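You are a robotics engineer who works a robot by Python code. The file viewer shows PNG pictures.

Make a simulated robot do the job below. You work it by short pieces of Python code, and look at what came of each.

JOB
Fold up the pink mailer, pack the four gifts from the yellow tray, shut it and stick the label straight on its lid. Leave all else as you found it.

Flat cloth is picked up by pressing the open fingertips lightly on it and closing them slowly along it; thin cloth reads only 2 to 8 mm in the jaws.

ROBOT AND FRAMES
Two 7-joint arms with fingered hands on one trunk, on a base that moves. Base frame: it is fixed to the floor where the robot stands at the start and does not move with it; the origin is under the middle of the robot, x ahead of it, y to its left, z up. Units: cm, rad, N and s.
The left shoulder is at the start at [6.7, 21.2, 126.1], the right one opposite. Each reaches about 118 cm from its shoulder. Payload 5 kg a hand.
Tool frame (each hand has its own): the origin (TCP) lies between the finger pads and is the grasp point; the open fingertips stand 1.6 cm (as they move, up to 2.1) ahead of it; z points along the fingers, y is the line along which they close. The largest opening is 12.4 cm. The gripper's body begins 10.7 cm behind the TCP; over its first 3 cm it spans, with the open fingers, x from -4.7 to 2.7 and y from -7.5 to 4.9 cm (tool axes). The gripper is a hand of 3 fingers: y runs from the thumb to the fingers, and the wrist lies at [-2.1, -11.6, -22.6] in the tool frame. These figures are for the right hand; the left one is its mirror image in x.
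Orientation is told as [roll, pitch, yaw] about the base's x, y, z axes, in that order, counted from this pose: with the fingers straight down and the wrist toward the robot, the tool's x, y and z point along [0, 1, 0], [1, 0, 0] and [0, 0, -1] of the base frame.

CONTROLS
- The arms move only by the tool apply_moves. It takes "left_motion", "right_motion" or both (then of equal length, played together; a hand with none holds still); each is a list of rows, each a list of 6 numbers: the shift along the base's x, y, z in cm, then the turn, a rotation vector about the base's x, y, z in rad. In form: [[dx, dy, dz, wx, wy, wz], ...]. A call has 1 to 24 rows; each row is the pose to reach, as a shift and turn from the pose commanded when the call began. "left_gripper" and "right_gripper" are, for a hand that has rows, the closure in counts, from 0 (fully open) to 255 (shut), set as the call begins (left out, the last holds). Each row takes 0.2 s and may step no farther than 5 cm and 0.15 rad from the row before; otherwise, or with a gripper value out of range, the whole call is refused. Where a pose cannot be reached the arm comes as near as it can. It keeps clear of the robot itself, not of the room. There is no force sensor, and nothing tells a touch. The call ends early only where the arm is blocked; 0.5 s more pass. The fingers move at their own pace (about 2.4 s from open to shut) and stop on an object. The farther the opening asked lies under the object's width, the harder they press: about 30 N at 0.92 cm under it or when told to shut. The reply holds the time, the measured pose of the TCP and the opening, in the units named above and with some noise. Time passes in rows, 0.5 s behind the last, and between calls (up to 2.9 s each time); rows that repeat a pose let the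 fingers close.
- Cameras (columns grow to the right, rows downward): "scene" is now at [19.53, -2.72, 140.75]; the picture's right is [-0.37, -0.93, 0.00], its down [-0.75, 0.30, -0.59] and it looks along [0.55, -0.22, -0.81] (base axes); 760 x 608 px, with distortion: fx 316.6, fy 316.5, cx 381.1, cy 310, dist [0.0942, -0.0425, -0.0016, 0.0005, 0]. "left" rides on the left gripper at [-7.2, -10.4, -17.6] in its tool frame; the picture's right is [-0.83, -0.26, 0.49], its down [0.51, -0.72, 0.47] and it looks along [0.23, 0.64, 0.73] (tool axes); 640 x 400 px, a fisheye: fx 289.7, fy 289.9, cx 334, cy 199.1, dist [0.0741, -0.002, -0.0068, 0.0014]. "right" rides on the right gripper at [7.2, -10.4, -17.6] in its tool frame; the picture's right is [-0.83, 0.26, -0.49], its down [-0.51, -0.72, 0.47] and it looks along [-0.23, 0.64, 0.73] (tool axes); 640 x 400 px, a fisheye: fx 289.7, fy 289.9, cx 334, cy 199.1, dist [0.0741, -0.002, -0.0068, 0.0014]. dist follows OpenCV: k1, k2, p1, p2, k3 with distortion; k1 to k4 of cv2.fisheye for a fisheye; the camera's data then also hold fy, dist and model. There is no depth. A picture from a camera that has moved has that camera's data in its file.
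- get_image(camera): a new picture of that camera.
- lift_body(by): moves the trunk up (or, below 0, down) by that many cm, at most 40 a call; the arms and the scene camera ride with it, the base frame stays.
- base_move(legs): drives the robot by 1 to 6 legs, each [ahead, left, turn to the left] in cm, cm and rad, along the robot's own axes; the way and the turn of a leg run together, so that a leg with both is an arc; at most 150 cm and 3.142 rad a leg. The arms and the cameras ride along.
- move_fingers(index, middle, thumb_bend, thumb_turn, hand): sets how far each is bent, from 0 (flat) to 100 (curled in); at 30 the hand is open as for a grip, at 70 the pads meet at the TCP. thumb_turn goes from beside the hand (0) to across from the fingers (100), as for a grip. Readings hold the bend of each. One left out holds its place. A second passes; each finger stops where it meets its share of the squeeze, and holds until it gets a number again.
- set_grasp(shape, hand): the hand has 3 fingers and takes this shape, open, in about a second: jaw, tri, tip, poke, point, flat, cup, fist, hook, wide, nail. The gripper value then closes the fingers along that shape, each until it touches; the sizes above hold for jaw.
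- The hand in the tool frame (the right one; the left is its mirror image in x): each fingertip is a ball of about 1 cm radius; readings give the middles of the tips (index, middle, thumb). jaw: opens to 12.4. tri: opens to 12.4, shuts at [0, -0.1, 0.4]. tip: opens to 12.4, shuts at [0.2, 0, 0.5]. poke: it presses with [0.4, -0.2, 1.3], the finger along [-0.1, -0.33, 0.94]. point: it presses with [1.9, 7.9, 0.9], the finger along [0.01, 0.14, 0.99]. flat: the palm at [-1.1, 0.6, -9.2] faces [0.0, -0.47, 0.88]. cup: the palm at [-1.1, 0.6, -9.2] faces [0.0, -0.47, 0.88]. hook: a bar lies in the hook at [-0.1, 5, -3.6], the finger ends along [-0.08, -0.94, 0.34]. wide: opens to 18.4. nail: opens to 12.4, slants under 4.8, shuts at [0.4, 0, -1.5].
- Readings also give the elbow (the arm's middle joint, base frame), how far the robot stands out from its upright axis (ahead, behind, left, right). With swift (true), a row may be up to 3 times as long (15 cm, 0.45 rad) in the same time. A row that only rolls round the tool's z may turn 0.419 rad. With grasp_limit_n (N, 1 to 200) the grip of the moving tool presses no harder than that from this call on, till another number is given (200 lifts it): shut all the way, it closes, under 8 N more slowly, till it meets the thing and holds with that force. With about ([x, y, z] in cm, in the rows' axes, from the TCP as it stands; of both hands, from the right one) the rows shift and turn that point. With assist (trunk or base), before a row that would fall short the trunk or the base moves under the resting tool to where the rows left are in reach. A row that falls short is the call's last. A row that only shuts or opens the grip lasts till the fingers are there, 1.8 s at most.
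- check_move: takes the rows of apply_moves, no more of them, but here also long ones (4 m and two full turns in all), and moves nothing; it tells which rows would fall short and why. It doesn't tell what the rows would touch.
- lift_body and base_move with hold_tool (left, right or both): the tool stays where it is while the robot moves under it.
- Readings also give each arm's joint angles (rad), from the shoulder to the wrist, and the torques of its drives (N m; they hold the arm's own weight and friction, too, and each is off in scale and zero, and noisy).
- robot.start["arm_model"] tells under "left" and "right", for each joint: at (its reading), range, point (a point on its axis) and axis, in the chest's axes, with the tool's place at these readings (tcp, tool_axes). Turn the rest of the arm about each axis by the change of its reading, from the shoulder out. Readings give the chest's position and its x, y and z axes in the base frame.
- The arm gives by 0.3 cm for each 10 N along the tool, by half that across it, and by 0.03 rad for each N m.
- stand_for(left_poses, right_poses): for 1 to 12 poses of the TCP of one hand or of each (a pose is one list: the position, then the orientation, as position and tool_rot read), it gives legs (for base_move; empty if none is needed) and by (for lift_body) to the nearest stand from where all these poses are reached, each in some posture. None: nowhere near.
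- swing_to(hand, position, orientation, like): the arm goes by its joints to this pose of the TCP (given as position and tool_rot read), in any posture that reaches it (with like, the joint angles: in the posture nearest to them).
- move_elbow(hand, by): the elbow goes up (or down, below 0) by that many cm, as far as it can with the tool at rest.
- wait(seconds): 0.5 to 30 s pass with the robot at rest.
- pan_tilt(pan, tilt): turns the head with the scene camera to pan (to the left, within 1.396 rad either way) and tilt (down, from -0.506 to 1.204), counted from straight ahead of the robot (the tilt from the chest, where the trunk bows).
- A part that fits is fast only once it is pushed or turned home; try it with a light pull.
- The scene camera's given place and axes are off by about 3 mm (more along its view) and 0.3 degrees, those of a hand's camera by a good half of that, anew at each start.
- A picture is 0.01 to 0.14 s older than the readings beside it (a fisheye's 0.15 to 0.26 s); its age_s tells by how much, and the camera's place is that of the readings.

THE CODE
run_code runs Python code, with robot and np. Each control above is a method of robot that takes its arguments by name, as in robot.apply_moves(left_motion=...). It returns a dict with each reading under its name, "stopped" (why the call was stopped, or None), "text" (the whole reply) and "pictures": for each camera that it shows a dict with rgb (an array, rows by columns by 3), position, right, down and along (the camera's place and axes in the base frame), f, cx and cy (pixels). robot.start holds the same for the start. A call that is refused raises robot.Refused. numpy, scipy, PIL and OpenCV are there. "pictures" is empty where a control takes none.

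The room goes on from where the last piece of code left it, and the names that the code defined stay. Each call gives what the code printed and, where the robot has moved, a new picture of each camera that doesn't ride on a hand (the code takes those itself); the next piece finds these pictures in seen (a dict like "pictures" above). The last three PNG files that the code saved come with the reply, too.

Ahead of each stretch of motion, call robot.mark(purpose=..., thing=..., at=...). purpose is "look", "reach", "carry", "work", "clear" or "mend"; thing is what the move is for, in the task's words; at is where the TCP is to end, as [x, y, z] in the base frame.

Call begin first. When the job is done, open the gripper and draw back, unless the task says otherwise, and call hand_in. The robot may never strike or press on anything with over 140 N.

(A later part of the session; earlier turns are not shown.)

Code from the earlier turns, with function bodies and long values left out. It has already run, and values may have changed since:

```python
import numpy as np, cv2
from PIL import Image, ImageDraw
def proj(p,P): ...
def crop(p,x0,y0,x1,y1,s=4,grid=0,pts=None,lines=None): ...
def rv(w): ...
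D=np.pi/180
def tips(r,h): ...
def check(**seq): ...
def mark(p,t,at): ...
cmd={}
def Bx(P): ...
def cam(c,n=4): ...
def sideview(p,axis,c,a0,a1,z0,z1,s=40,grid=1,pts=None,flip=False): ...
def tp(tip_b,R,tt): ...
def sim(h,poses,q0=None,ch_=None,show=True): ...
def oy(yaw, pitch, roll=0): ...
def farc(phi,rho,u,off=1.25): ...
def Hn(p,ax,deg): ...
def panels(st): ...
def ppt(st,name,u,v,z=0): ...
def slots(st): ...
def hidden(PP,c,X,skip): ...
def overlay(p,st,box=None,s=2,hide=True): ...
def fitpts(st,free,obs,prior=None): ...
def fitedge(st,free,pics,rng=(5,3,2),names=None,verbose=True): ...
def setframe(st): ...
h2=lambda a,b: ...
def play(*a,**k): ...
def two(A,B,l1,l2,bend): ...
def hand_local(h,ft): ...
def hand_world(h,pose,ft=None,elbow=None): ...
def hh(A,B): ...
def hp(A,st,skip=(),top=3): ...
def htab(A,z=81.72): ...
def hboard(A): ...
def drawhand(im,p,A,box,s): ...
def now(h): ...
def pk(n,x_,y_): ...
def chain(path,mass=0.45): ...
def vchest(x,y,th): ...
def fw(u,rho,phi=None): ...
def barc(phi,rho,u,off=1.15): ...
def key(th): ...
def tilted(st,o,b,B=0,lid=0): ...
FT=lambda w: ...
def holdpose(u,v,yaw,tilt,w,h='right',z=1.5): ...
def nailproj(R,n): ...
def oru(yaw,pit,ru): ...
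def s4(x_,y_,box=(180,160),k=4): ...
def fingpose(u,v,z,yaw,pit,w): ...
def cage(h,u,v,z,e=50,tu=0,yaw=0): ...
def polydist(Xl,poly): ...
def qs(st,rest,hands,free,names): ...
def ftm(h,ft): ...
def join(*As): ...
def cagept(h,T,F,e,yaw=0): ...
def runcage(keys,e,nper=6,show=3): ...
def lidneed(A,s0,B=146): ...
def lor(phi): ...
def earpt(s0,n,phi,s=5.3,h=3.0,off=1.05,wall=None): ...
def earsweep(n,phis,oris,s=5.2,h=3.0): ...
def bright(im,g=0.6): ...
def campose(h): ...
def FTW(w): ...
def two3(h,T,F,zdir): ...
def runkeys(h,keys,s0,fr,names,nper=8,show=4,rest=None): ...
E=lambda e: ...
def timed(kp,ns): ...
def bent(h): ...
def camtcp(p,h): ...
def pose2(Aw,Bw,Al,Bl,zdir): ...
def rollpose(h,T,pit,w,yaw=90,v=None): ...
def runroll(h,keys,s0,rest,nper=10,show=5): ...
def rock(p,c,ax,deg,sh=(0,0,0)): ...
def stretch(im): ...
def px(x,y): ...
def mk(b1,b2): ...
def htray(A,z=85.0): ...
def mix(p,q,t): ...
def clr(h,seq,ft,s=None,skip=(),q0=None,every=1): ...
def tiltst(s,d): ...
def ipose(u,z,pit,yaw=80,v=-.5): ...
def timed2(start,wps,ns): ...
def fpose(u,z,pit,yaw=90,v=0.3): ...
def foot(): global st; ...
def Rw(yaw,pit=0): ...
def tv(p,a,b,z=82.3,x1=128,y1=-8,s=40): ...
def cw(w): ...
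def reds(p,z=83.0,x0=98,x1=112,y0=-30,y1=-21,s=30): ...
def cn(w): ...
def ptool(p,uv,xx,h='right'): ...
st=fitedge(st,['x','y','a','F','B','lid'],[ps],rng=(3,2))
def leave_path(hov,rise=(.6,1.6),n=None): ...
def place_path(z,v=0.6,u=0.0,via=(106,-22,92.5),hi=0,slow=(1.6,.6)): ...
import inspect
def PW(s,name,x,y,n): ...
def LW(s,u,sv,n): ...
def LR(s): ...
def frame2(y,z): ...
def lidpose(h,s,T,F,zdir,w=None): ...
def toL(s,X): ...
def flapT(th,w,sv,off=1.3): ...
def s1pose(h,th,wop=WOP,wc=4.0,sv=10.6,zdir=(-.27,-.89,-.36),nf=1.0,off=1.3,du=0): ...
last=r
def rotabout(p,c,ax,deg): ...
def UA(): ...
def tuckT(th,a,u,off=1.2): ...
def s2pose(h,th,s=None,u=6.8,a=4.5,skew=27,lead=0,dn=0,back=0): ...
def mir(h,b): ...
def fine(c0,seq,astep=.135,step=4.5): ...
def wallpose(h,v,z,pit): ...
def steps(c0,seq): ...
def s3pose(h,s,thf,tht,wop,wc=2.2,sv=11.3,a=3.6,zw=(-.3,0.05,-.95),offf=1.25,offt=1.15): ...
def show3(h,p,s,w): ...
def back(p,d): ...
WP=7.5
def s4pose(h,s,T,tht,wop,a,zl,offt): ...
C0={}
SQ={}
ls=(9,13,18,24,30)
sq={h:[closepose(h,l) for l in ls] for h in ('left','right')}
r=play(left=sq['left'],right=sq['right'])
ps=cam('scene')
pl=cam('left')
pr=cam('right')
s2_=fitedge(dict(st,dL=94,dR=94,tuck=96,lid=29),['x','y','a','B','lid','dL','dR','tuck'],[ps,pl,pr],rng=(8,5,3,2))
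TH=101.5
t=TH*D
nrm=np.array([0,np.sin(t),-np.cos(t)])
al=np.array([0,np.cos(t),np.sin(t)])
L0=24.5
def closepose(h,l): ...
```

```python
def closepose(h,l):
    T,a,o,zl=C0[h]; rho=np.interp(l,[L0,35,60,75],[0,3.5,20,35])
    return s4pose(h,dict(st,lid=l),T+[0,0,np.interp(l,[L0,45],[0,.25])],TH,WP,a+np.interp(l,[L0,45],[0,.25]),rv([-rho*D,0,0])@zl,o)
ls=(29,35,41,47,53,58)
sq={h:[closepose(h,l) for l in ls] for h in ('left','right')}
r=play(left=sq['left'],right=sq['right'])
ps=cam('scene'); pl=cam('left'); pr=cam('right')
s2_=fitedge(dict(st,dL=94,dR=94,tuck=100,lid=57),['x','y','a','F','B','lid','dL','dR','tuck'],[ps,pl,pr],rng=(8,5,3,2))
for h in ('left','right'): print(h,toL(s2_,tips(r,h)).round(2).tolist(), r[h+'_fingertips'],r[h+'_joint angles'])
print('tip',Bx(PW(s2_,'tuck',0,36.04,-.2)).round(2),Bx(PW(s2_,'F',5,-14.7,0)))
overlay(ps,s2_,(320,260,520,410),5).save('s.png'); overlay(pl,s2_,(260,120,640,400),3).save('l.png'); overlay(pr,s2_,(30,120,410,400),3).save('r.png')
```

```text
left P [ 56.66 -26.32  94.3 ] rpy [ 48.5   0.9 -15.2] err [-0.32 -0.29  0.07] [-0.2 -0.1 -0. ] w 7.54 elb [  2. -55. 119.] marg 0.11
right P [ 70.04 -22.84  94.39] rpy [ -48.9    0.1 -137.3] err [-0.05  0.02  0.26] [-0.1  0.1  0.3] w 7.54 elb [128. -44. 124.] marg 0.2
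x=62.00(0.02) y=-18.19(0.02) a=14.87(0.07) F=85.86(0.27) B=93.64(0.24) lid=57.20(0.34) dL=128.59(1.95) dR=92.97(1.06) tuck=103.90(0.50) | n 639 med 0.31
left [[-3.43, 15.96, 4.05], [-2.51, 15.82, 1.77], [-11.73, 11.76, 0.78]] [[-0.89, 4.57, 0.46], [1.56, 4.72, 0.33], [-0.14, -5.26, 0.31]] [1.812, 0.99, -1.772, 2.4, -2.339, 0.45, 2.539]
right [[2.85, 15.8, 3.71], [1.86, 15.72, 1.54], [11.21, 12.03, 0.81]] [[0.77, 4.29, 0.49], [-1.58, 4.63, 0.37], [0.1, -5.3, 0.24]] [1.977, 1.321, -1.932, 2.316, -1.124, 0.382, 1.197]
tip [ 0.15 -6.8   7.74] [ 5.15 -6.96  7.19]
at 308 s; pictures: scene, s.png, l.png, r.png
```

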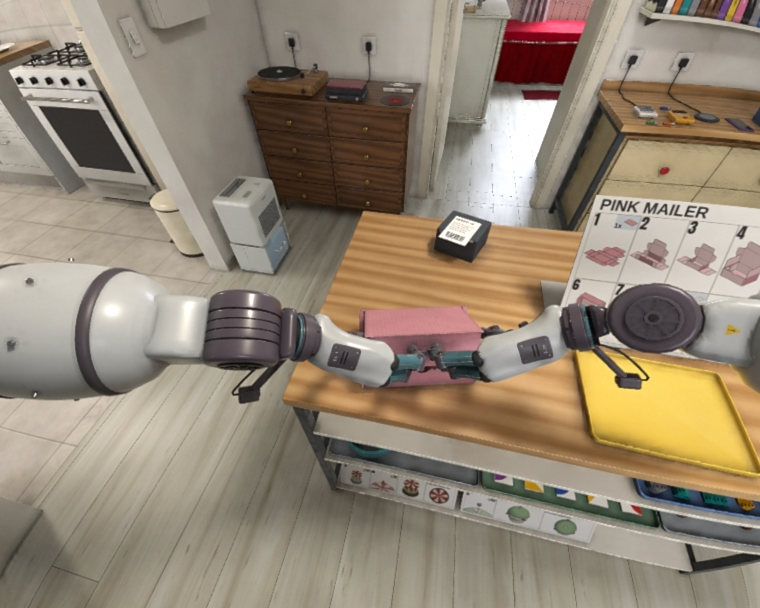

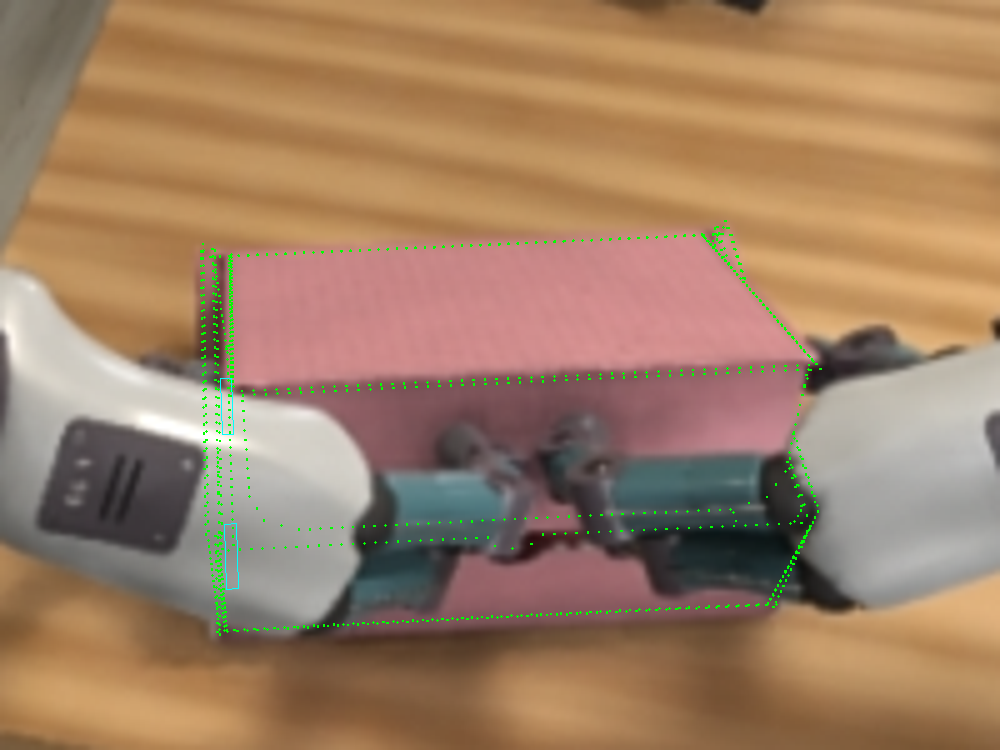

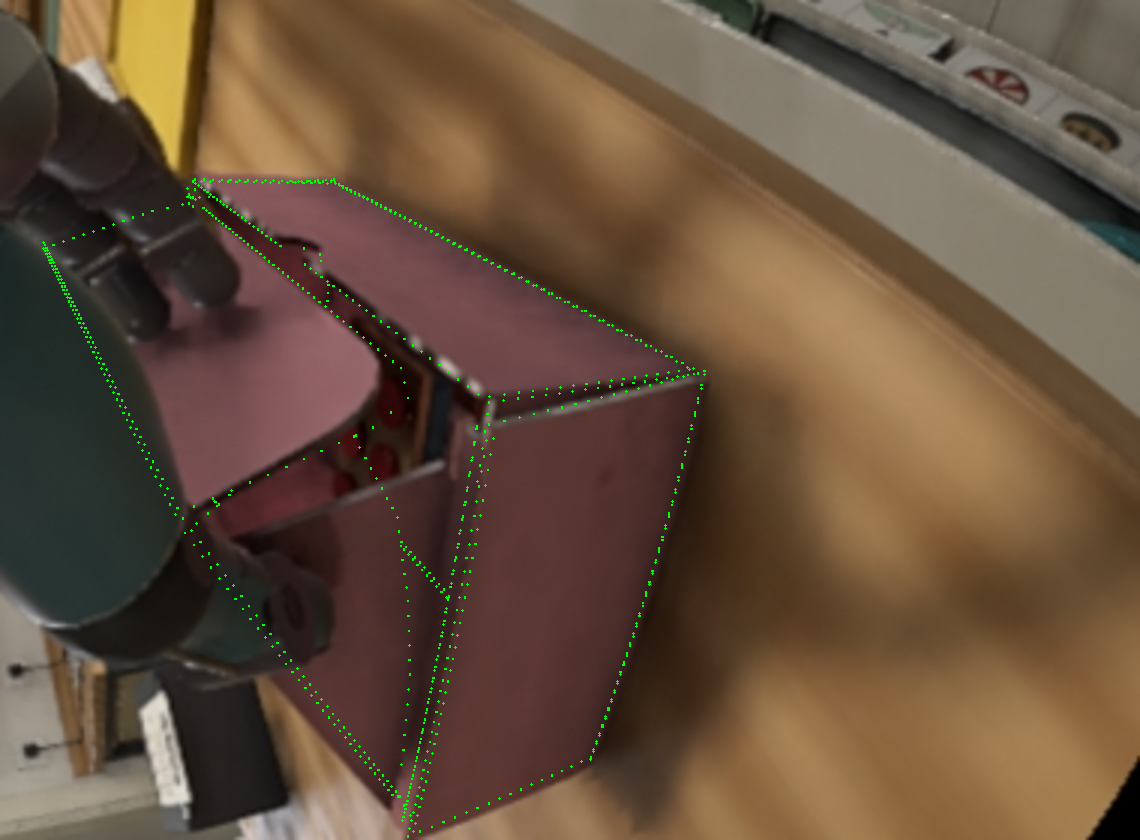

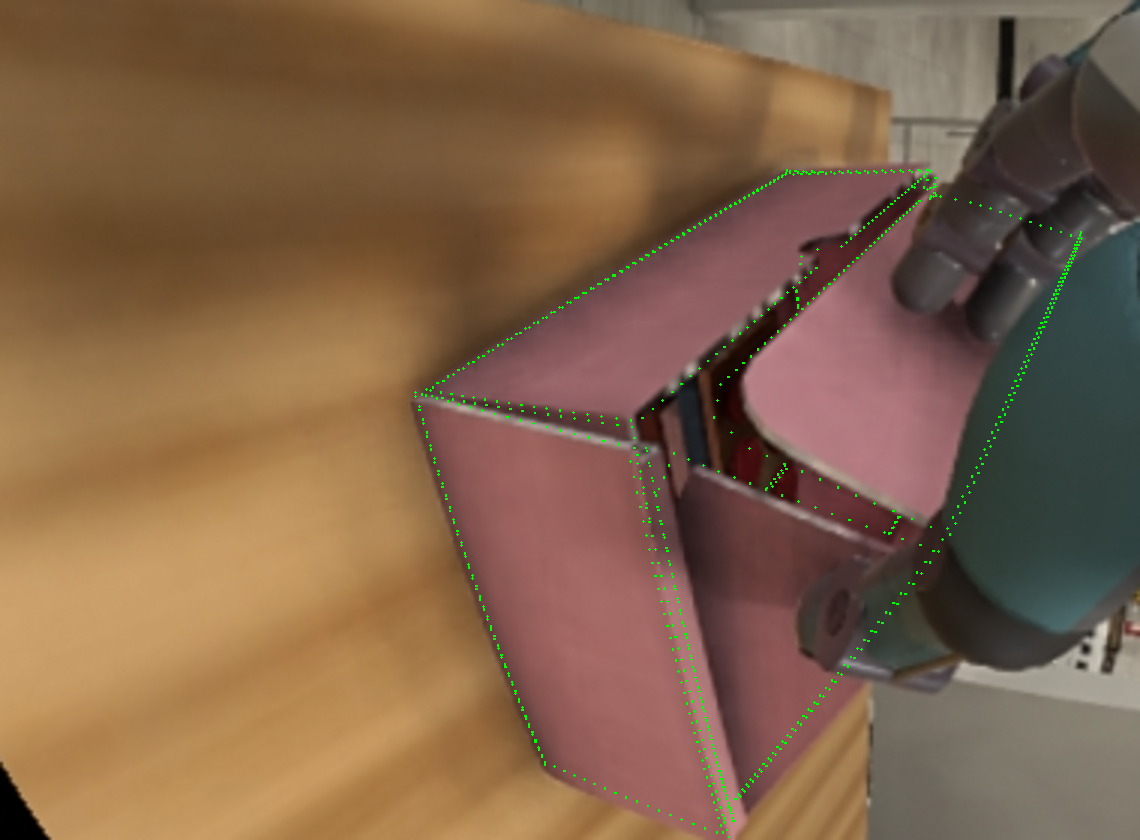

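```python
Image.fromarray(stretch(np.array(crop(pl,290,160,450,330,7)))).save('l.png') if False else crop(pl,290,160,450,330,7).save('l.png')
crop(pr,220,150,400,330,6).save('r.png')
for lid0,t0_ in ((55,104),(57,108),(53,106)):
    s2_=fitedge(dict(st,x=62.05,y=-18.5,B=90,dL=95,dR=95,tuck=t0_,lid=lid0),['x','y','a','F','lid','tuck','dL','dR'],[ps,pl,pr],rng=(3,2,2))
    print('tip',Bx(PW(s2_,'tuck',0,36.04,-.2)).round(2),Bx(PW(s2_,'F',5,-14.7,0)))
a=overlay(pl,s2_,(290,150,520,400),3); b=overlay(pr,s2_,(150,150,400,400),3)
im=Image.new('RGB',(a.width+b.width,a.height)); im.paste(a,(0,0)); im.paste(b,(a.width,0)); im.save('s.png')
```

```text
x=62.04(0.02) y=-18.21(0.02) a=14.84(0.08) F=86.15(0.29) lid=57.97(0.22) tuck=97.64(0.81) dL=90.95(1.18) dR=97.96(1.05) | n 593 med 0.52
tip [ 0.18 -7.01  8.76] [ 5.18 -6.95  7.19]
x=62.00(0.02) y=-18.22(0.02) a=14.84(0.08) F=86.06(0.29) lid=58.32(0.21) tuck=97.88(0.86) dL=91.66(1.13) dR=98.22(1.13) | n 618 med 0.52
tip [ 0.14 -7.    8.65] [ 5.14 -6.96  7.19]
x=62.04(0.02) y=-18.21(0.02) a=14.82(0.08) F=86.20(0.30) lid=55.97(0.38) tuck=98.43(0.97) dL=90.33(1.23) dR=97.96(1.27) | n 583 med 0.55
tip [ 0.17 -6.87  9.25] [ 5.17 -6.95  7.19]
at 308 s; pictures: l.png, r.png, s.png
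```

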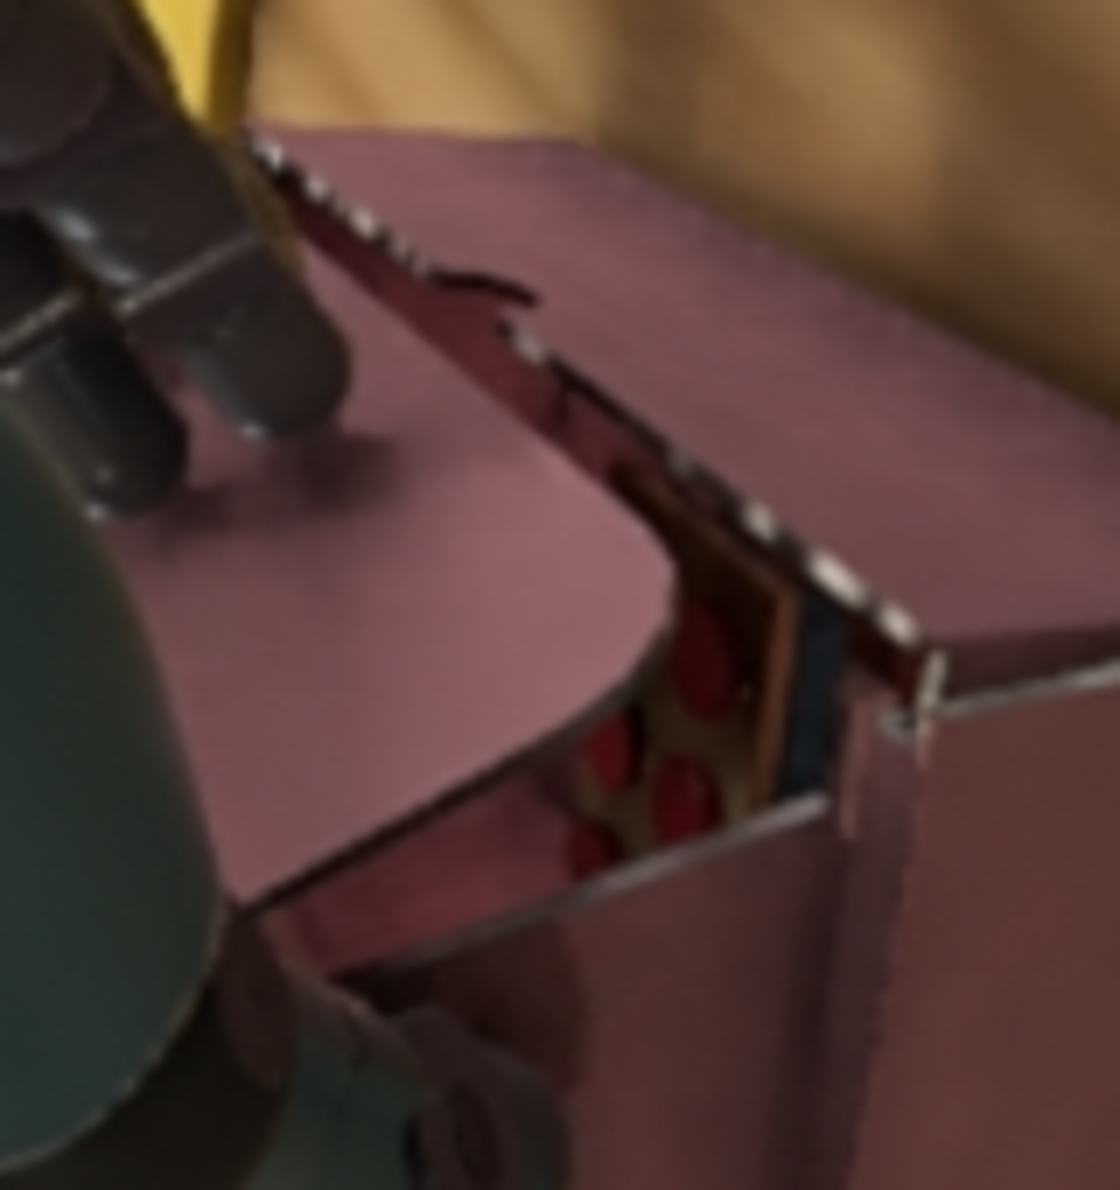

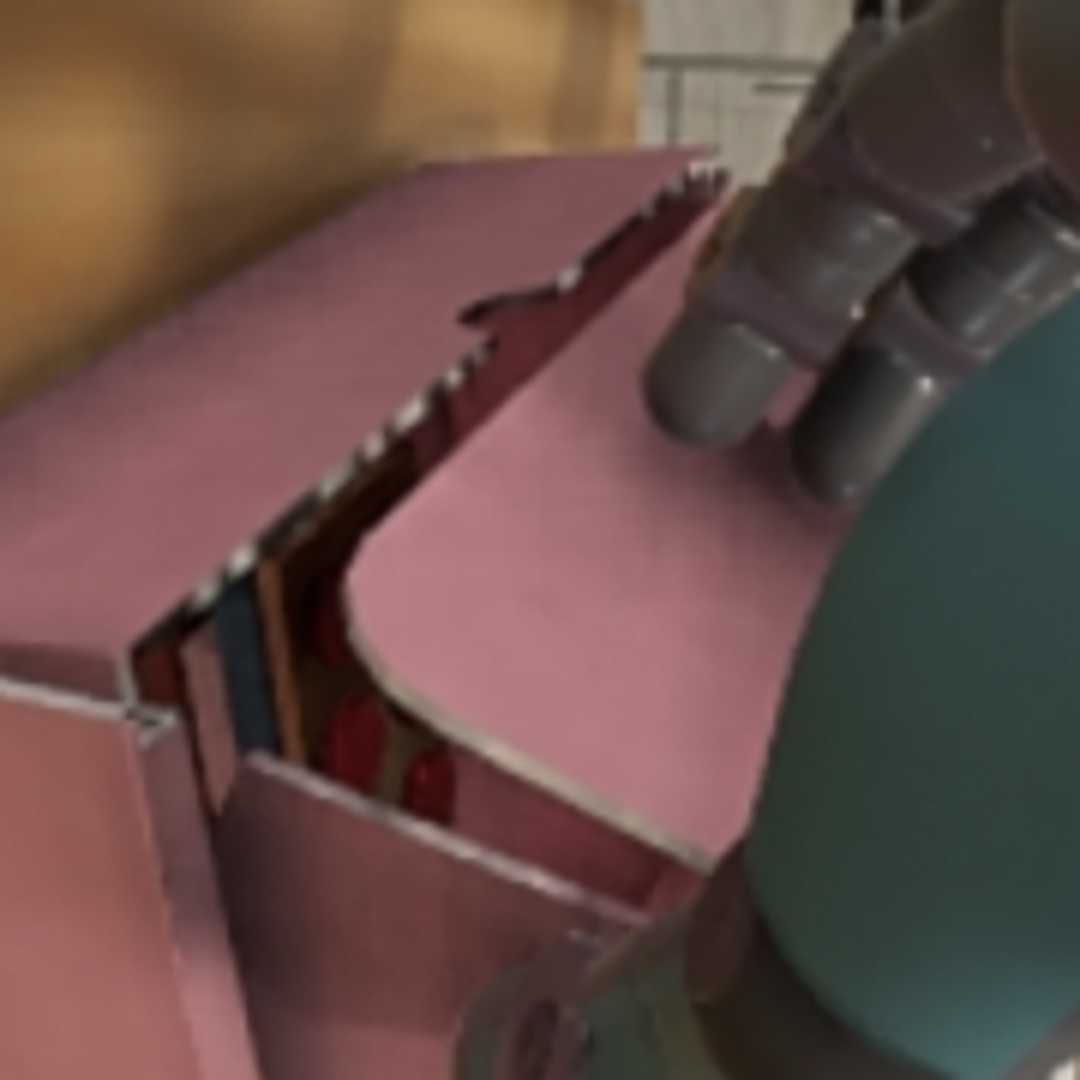

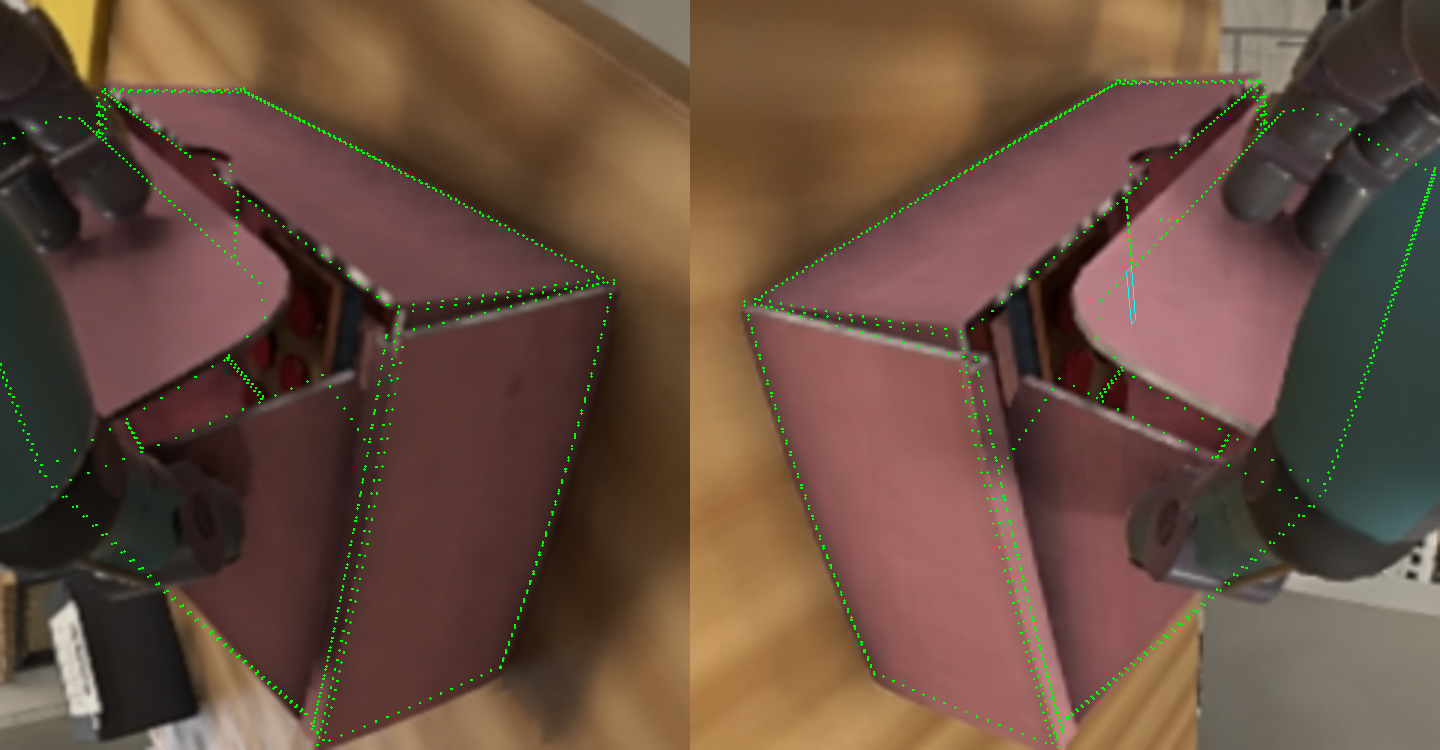

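```python
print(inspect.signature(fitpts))
crop(ps,345,295,495,395,8).save('s.png')
crop(pl,300,200,430,310,9).save('l.png'); crop(pr,230,200,360,310,9).save('r.png')
print(Bx(pl['position']),Bx(pr['position']))
```

```text
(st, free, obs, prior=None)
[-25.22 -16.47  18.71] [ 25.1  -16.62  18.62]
at 308 s; pictures: s.png, l.png, r.png
```

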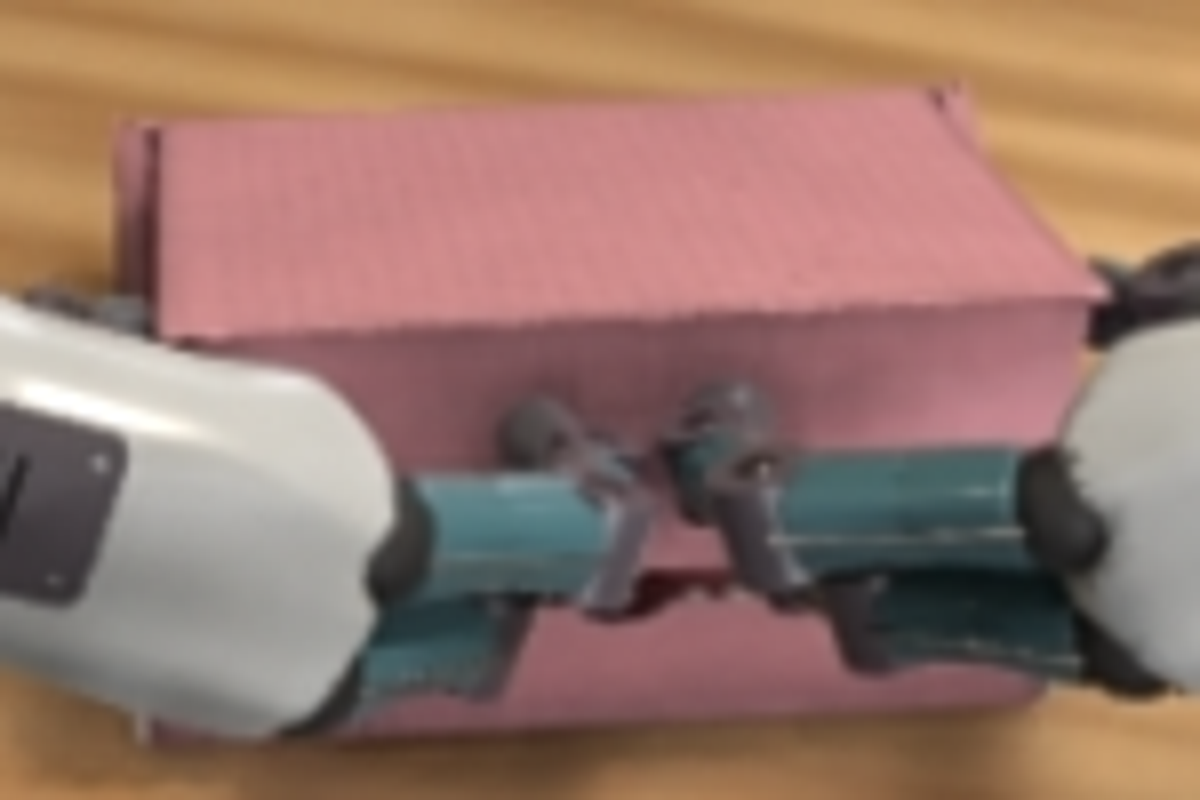

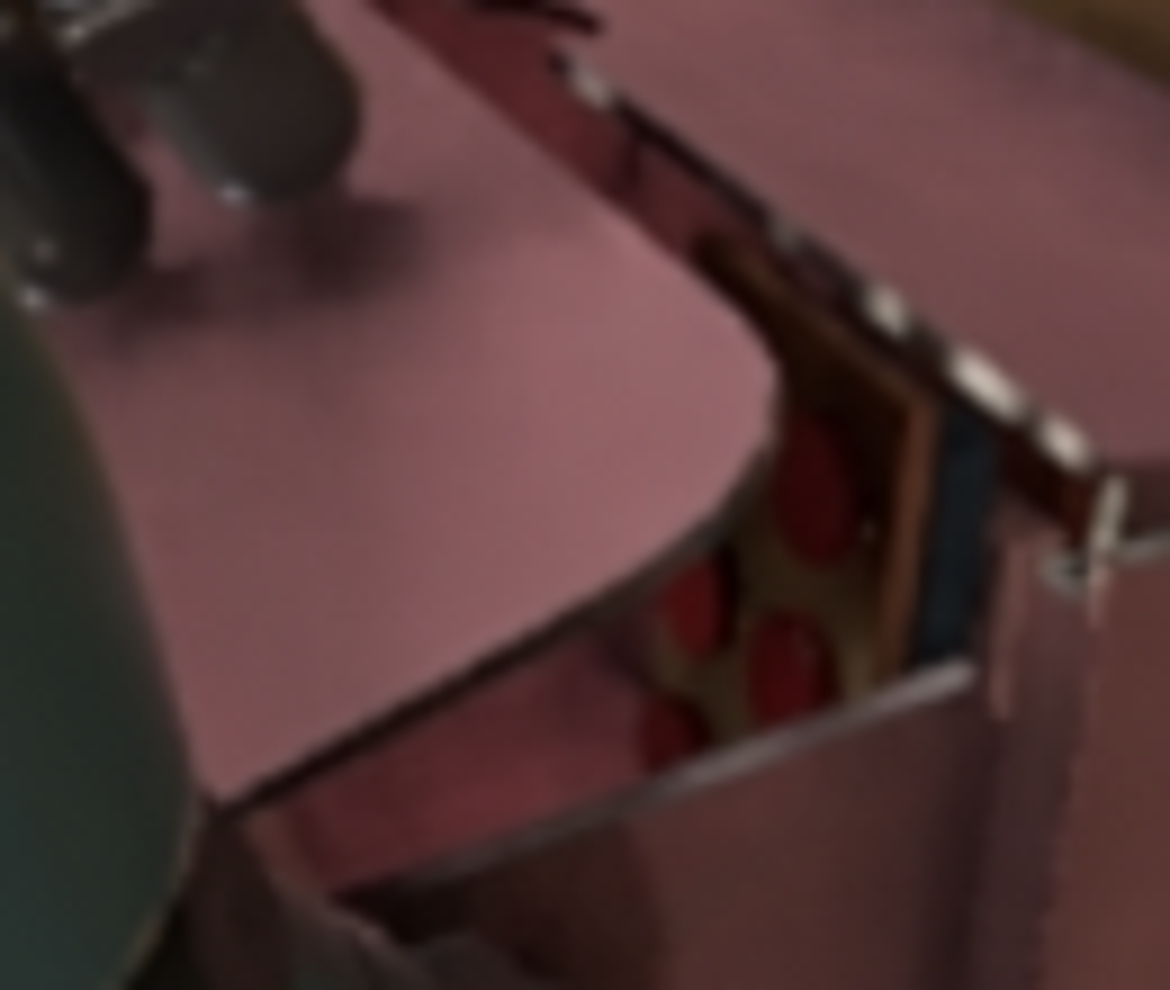

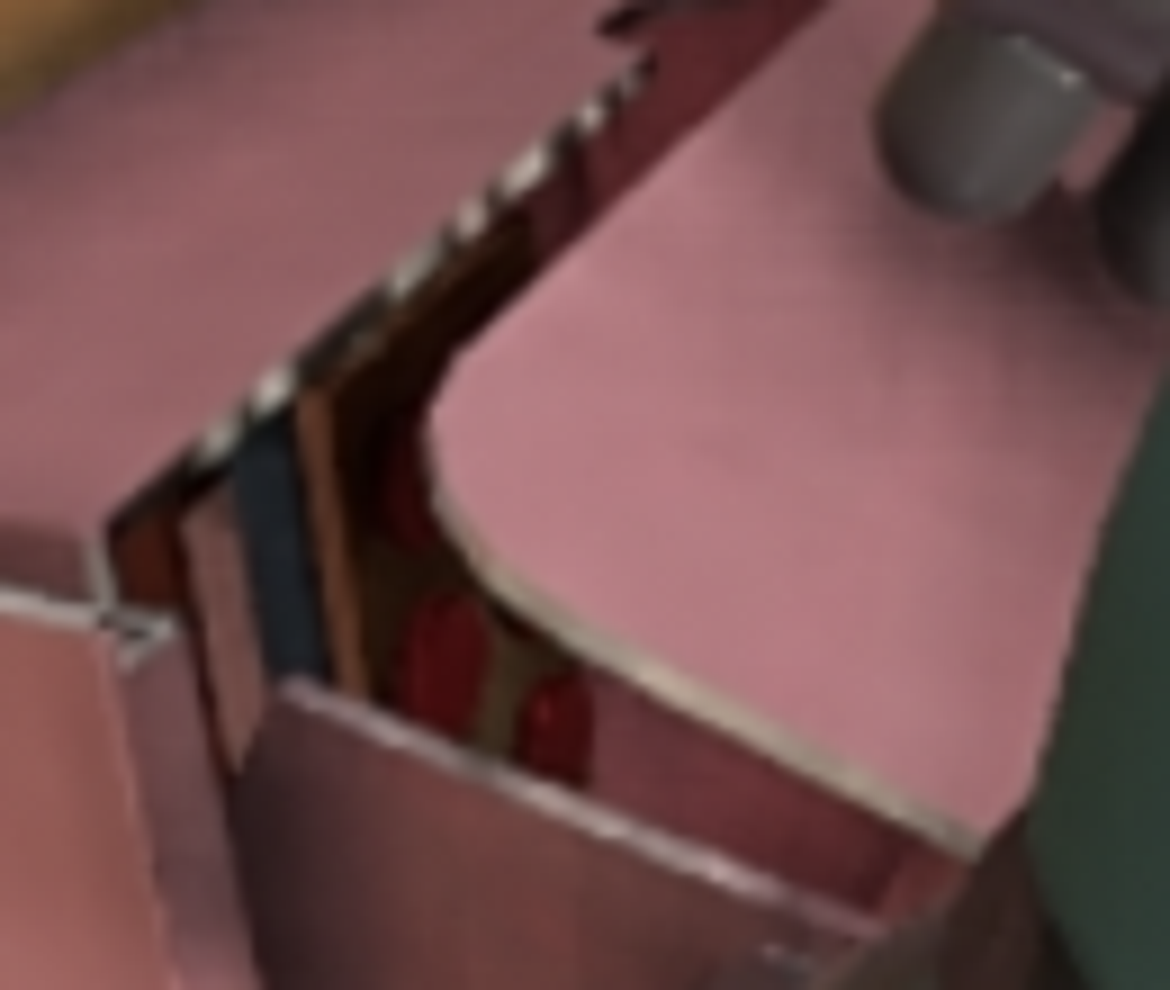

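```python
from scipy.optimize import least_squares
src='''
def myfit(s,free,obs,cams,sig=.15):
    """obs: (cam,uv,panel,A) point or (cam,uv,panel,A,B) line; A,B blank coordinates"""
    names=list(cams); x0=np.array([s[k] for k in free],float)
    def f(x):
        q=dict(s); q.update(zip(free,x)); PP=panels(q); o=[]; off=x[len(free):].reshape(-1,3)
        for ob in obs:
            p=cams[ob[0]]; d=off[names.index(ob[0])]; T=PP[ob[2]][0]; A=(T@np.r_[ob[3],1])[:3]+d
            if len(ob)==4: o+=list(proj(p,A)-np.array(ob[1]))
            else:
                B=(T@np.r_[ob[4],1])[:3]+d; Q=proj(p,A+np.linspace(0,1,41)[:,None]*(B-A)); i=min(max(np.linalg.norm(Q-ob[1],axis=1).argmin(),1),39)
                t=Q[i+1]-Q[i-1]; t/=np.linalg.norm(t); e=np.array(ob[1])-Q[i]; o.append(t[0]*e[1]-t[1]*e[0])
        return np.r_[o,off.ravel()/sig*.7,(x[:len(free)]-x0)*.02]
    r=least_squares(f,np.r_[x0,np.zeros(3*len(names))],loss='soft_l1',diff_step=None,x_scale=1.)
    q=dict(s); q.update(zip(free,map(float,r.x))); sd=np.sqrt(np.diag(np.linalg.pinv(r.jac.T@r.jac)))*.7
    print(' '.join('%s=%.2f(%.2f)'%(k,q[k],e) for k,e in zip(free,sd))); print('res',r.fun[:-3*len(names)-len(free)].round(1)); print('off',r.x[len(free):].round(2))
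    return q
def px(o,s,*c): return (o[0]+c[0]/s-.5,o[1]+c[1]/s-.5)
'''
open('lib8.py','a').write(src); exec(src)
S=lambda *c:px((345,295),8,*c); Lp=lambda *c:px((300,200),9,*c); Rq=lambda *c:px((230,200),9,*c)
tipl=((-9,36.04,-.2),(9,36.04,-.2))
obs=[('s',S(162,125),'lid',(-10.55,14.7,-.2)),('s',S(922,90),'lid',(10.55,14.7,-.2)),('s',S(160,338),'lid',(-10.55,29.24,-.2)),('s',S(1110,293),'lid',(10.55,29.24,-.2)),
('s',S(400,738),'F',(-11,-7.3,-.2),(11,-7.3,-.2)),('s',S(1000,705),'F',(-11,-7.3,-.2),(11,-7.3,-.2)),('s',S(680,571),'tuck')+tipl,
('l',Lp(215,805),'tuck',(-10.1,29.24,-.2)),('l',Lp(365,0),'tuck')+tipl,('l',Lp(600,195),'tuck')+tipl,('l',Lp(740,310),'tuck')+tipl,
('l',Lp(400,703),'tuck',(-10.1,29.24,-.2),(-10,34.3,-.2)),('l',Lp(600,590),'tuck',(-10.1,29.24,-.2),(-10,34.3,-.2)),
('l',Lp(1105,465),'F',(-11.31,-14.7,-.2)),('l',(324.5,177.8),'F',(11.31,-14.7,-.2)),('l',(493.2,243.5),'F',(-11.31,-7.3,-.2)),('l',(370.2,179.8),'F',(11.31,-7.3,-.2)),('l',Lp(972,675),'dL',(-16.93,26.4,-.1)),
('r',Rq(825,0),'tuck')+tipl,('r',Rq(600,215),'tuck')+tipl,('r',Rq(460,352),'tuck')+tipl,
('r',Rq(500,575),'tuck',(10.1,29.24,-.2),(10,34.5,-.2)),('r',Rq(700,685),'tuck',(10.1,29.24,-.2),(10,34.3,-.2)),('r',Rq(960,822),'tuck',(10.1,29.24,-.2),(10,34.3,-.2)),
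('r',Rq(100,520),'F',(11.31,-14.7,-.2)),('r',(338.2,174.5),'F',(-11.31,-14.7,-.2)),('r',(168.5,251.2),'F',(11.31,-7.3,-.2)),('r',(291.8,176.8),'F',(-11.31,-7.3,-.2)),('r',Rq(282,690),'dR',(16.93,26.4,-.1))]
q=myfit(dict(st,x=62.05,y=-18.3,lid=60,tuck=100),['x','y','a','F','B','lid','tuck','dL','dR','rx'],obs,dict(s=ps,l=pl,r=pr))
def gap(q):
    T=panels(q)['base'][0] if 'base' in panels(q) else list(panels(q).values())[0][0]
    f=lambda X:((X-T[:3,3])@T[:3,:3]).round(2)
    print('tuck tip',f(PW(q,'tuck',0,36.04,-.2)),'wall top inner',f(PW(q,'F',5,-14.7,0)),'hinge',f(PW(q,'lid',0,14.7,0)))
gap(q)
for h in ('left','right'): print(h,toL(q,tips(last,h)).round(2).tolist())
```

```text
x=62.02(0.12) y=-18.12(0.12) a=14.75(0.16) F=85.87(0.74) B=89.73(1.05) lid=59.92(1.15) tuck=96.56(0.82) dL=89.00(1.11) dR=94.32(0.97) rx=1.50(0.55)
res [ -0.   -1.1   0.2  -0.9   0.2   0.1   0.    0.5   0.4  -0.3  -0.  -10.7   5.6  -0.1  -0.4  -0.5   0.1   0.    0.4  -0.4  -0.2   0.6  -0.9   0.1   2.    0.7   0.8  -0.8
   1.    0.4  -0.2   0.1   0.2   0.5  -0.4   0.2   1.7   0.    0.9  -1.9  -0.7   0.2  -0.6  -0.8]
off [-0.07 -0.18 -0.16  0.1   0.21  0.11 -0.02 -0.01  0.29]
tuck tip [-0.   -7.92  8.33] wall top inner [ 5.   -7.85  7.16] hinge [0.   7.41 7.08]
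left [[-3.45, 16.21, 4.32], [-2.53, 16.05, 2.05], [-11.76, 12.01, 1.08]]
right [[2.83, 16.04, 3.98], [1.85, 15.95, 1.81], [11.18, 12.24, 1.1]]
at 308 s; pictures: none, as the robot has not moved
```

```python
obs2=[o for o in obs if not(o[2]=='tuck' and len(o)==4)]
obs2+=[('l',Lp(775,365),'tuck',(-8.2,36.04,-.2),(-9.5,35.49,-.2)),('l',Lp(768,440),'tuck',(-9.5,35.49,-.2),(-10,34.24,-.2)),('l',Lp(715,508),'tuck',(-9.5,35.49,-.2),(-10,34.24,-.2)),
('r',Rq(430,410),'tuck',(8.2,36.04,-.2),(9.5,35.49,-.2)),('r',Rq(440,490),'tuck',(9.5,35.49,-.2),(10,34.24,-.2))]
q=myfit(dict(q,rx=0),['x','y','a','F','B','lid','tuck','dL','dR'],obs2,dict(s=ps,l=pl,r=pr)); gap(q)
for h in ('left','right'): print(h,toL(q,tips(last,h)).round(2).tolist())
overlay(pl,q,(290,160,450,330),6).save('l.png'); overlay(pr,q,(220,150,400,330),6).save('r.png')
```

```text
x=61.95(0.11) y=-18.19(0.12) a=14.80(0.14) F=84.23(0.44) B=91.59(0.64) lid=58.02(0.78) tuck=95.75(0.80) dL=89.06(0.99) dR=94.29(1.10)
res [-0.1 -0.1  0.1  0.1  0.1 -0.6  0.  -0.3  0.4 -0.2 -0.2  0.2 -0.1 -0.2 -0.5  0.3  0.1 -0.2 -1.3  0.2 -0.1  0.3  1.4  0.5  0.5 -0.6  0.8  0.3 -0.3 -0.5  0.4  1.6 -0.2
  0.2  1.8 -0.2  1.1 -1.8 -0.6  0.1 -0.8 -1.1 -0.4  0.4 -0.6  0.3 -0.2]
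off [ 0.   -0.21 -0.14 -0.05  0.1   0.15  0.05  0.06  0.12]
tuck tip [-0.   -8.24  8.38] wall top inner [ 5.   -8.06  7.14] hinge [0.   7.18 7.08]
left [[-3.37, 16.1, 4.54], [-2.45, 16.01, 2.26], [-11.68, 11.98, 1.19]]
right [[2.91, 15.94, 4.19], [1.93, 15.91, 2.03], [11.27, 12.22, 1.21]]
at 308 s; pictures: l.png, r.png
```

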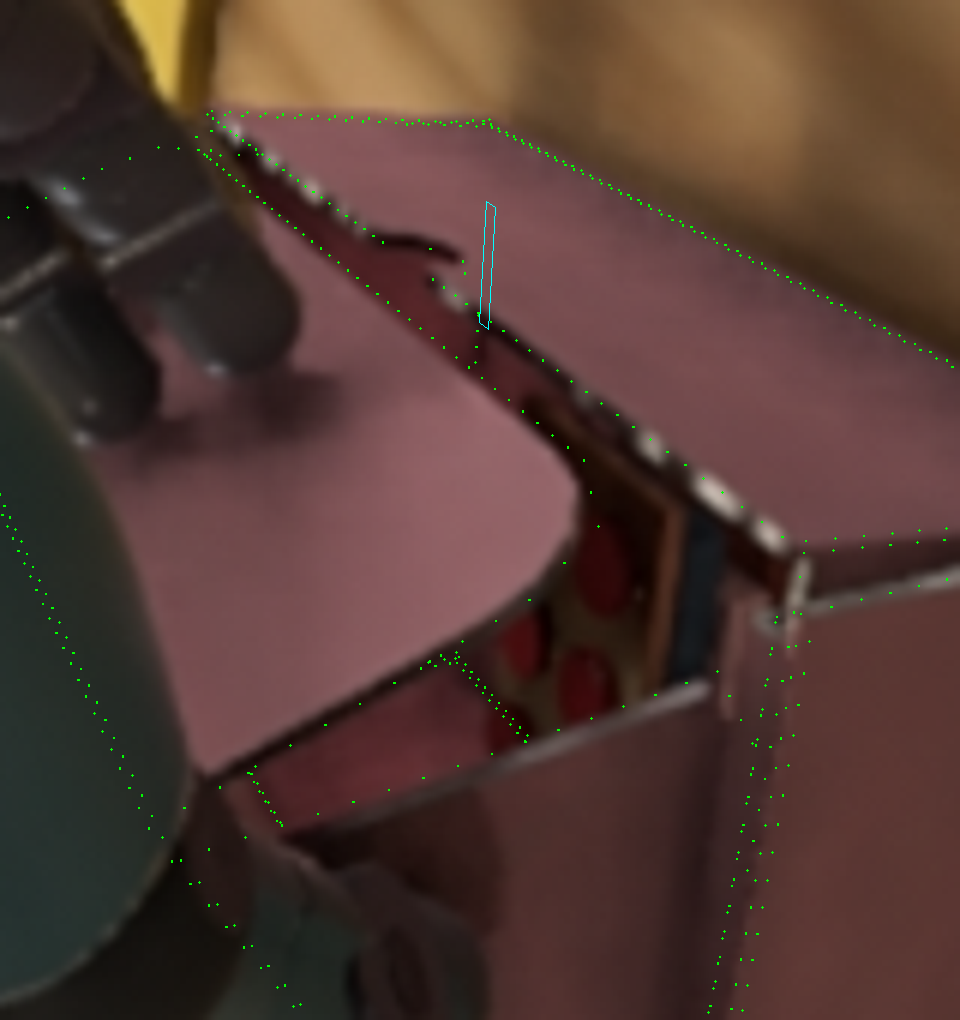

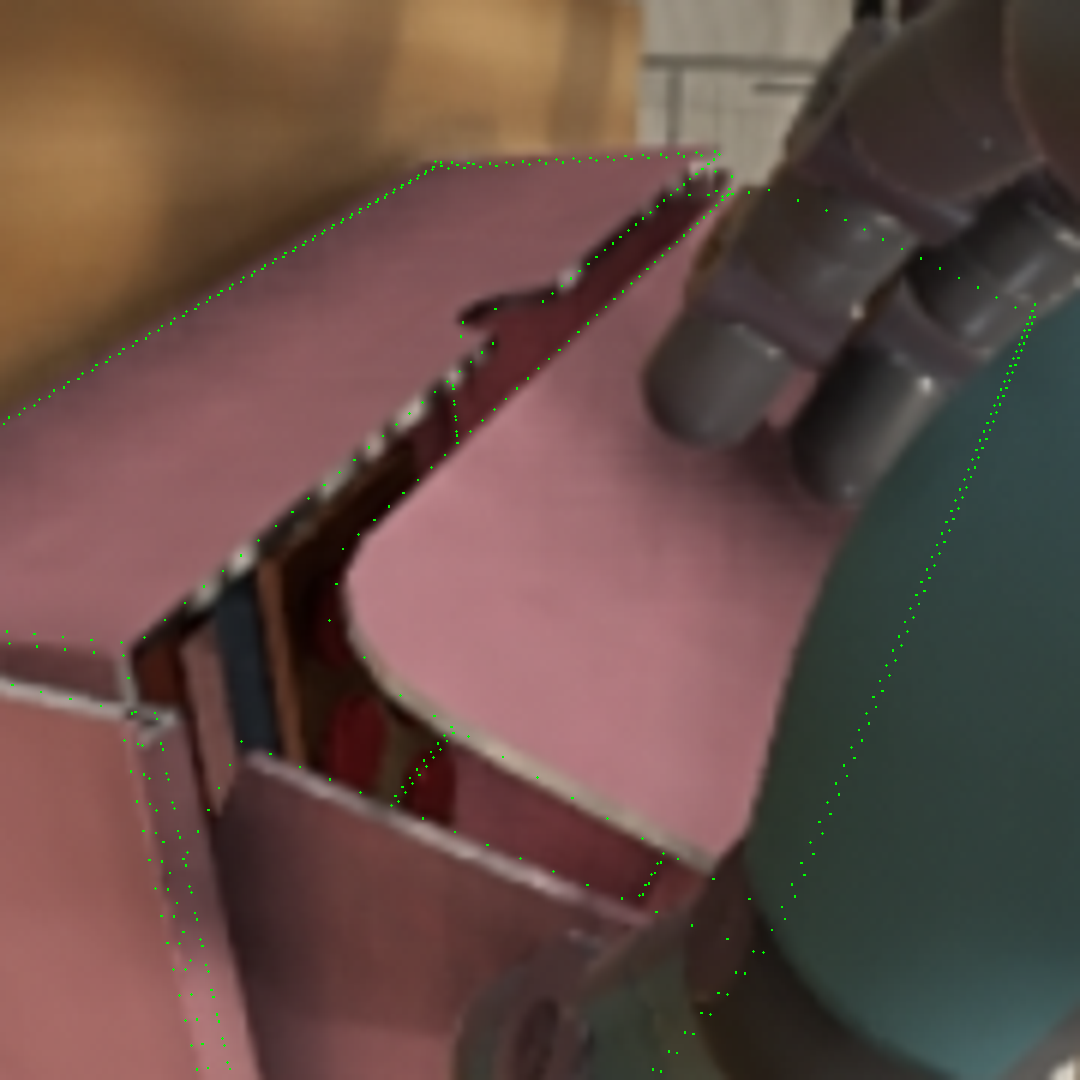

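```python
print(last['right_bend'],last['left_bend'])
mark('work','tuck flap of the pink mailer',cmd['right'][0])
r=robot.move_fingers(index=62,hand='right'); last=r
print(r['right_bend'],r['right_fingertips'],toL(q,tips(r,'right')).round(2).tolist())
ps=cam('scene'); pl=cam('left'); pr=cam('right')
q2=dict(q,tuck=103)
overlay(pl,q2,(290,160,450,330),6).save('l.png'); overlay(pr,q2,(220,150,400,330),6).save('r.png'); overlay(ps,q2,(345,295,495,395),7).save('s.png')
```

```text
[48.0, 46.0, 45.0, 99.0] [47.0, 46.0, 45.0, 99.0]
[65.0, 47.0, 46.0, 99.0] [[0.74, 1.8, 0.4], [-1.62, 4.48, 0.47], [0.0, -5.33, 0.32]] [[5.19, 15.14, 3.83], [2.06, 15.86, 2.27], [11.29, 12.26, 1.41]]
at 309 s; pictures: scene, l.png, r.png, s.png
```

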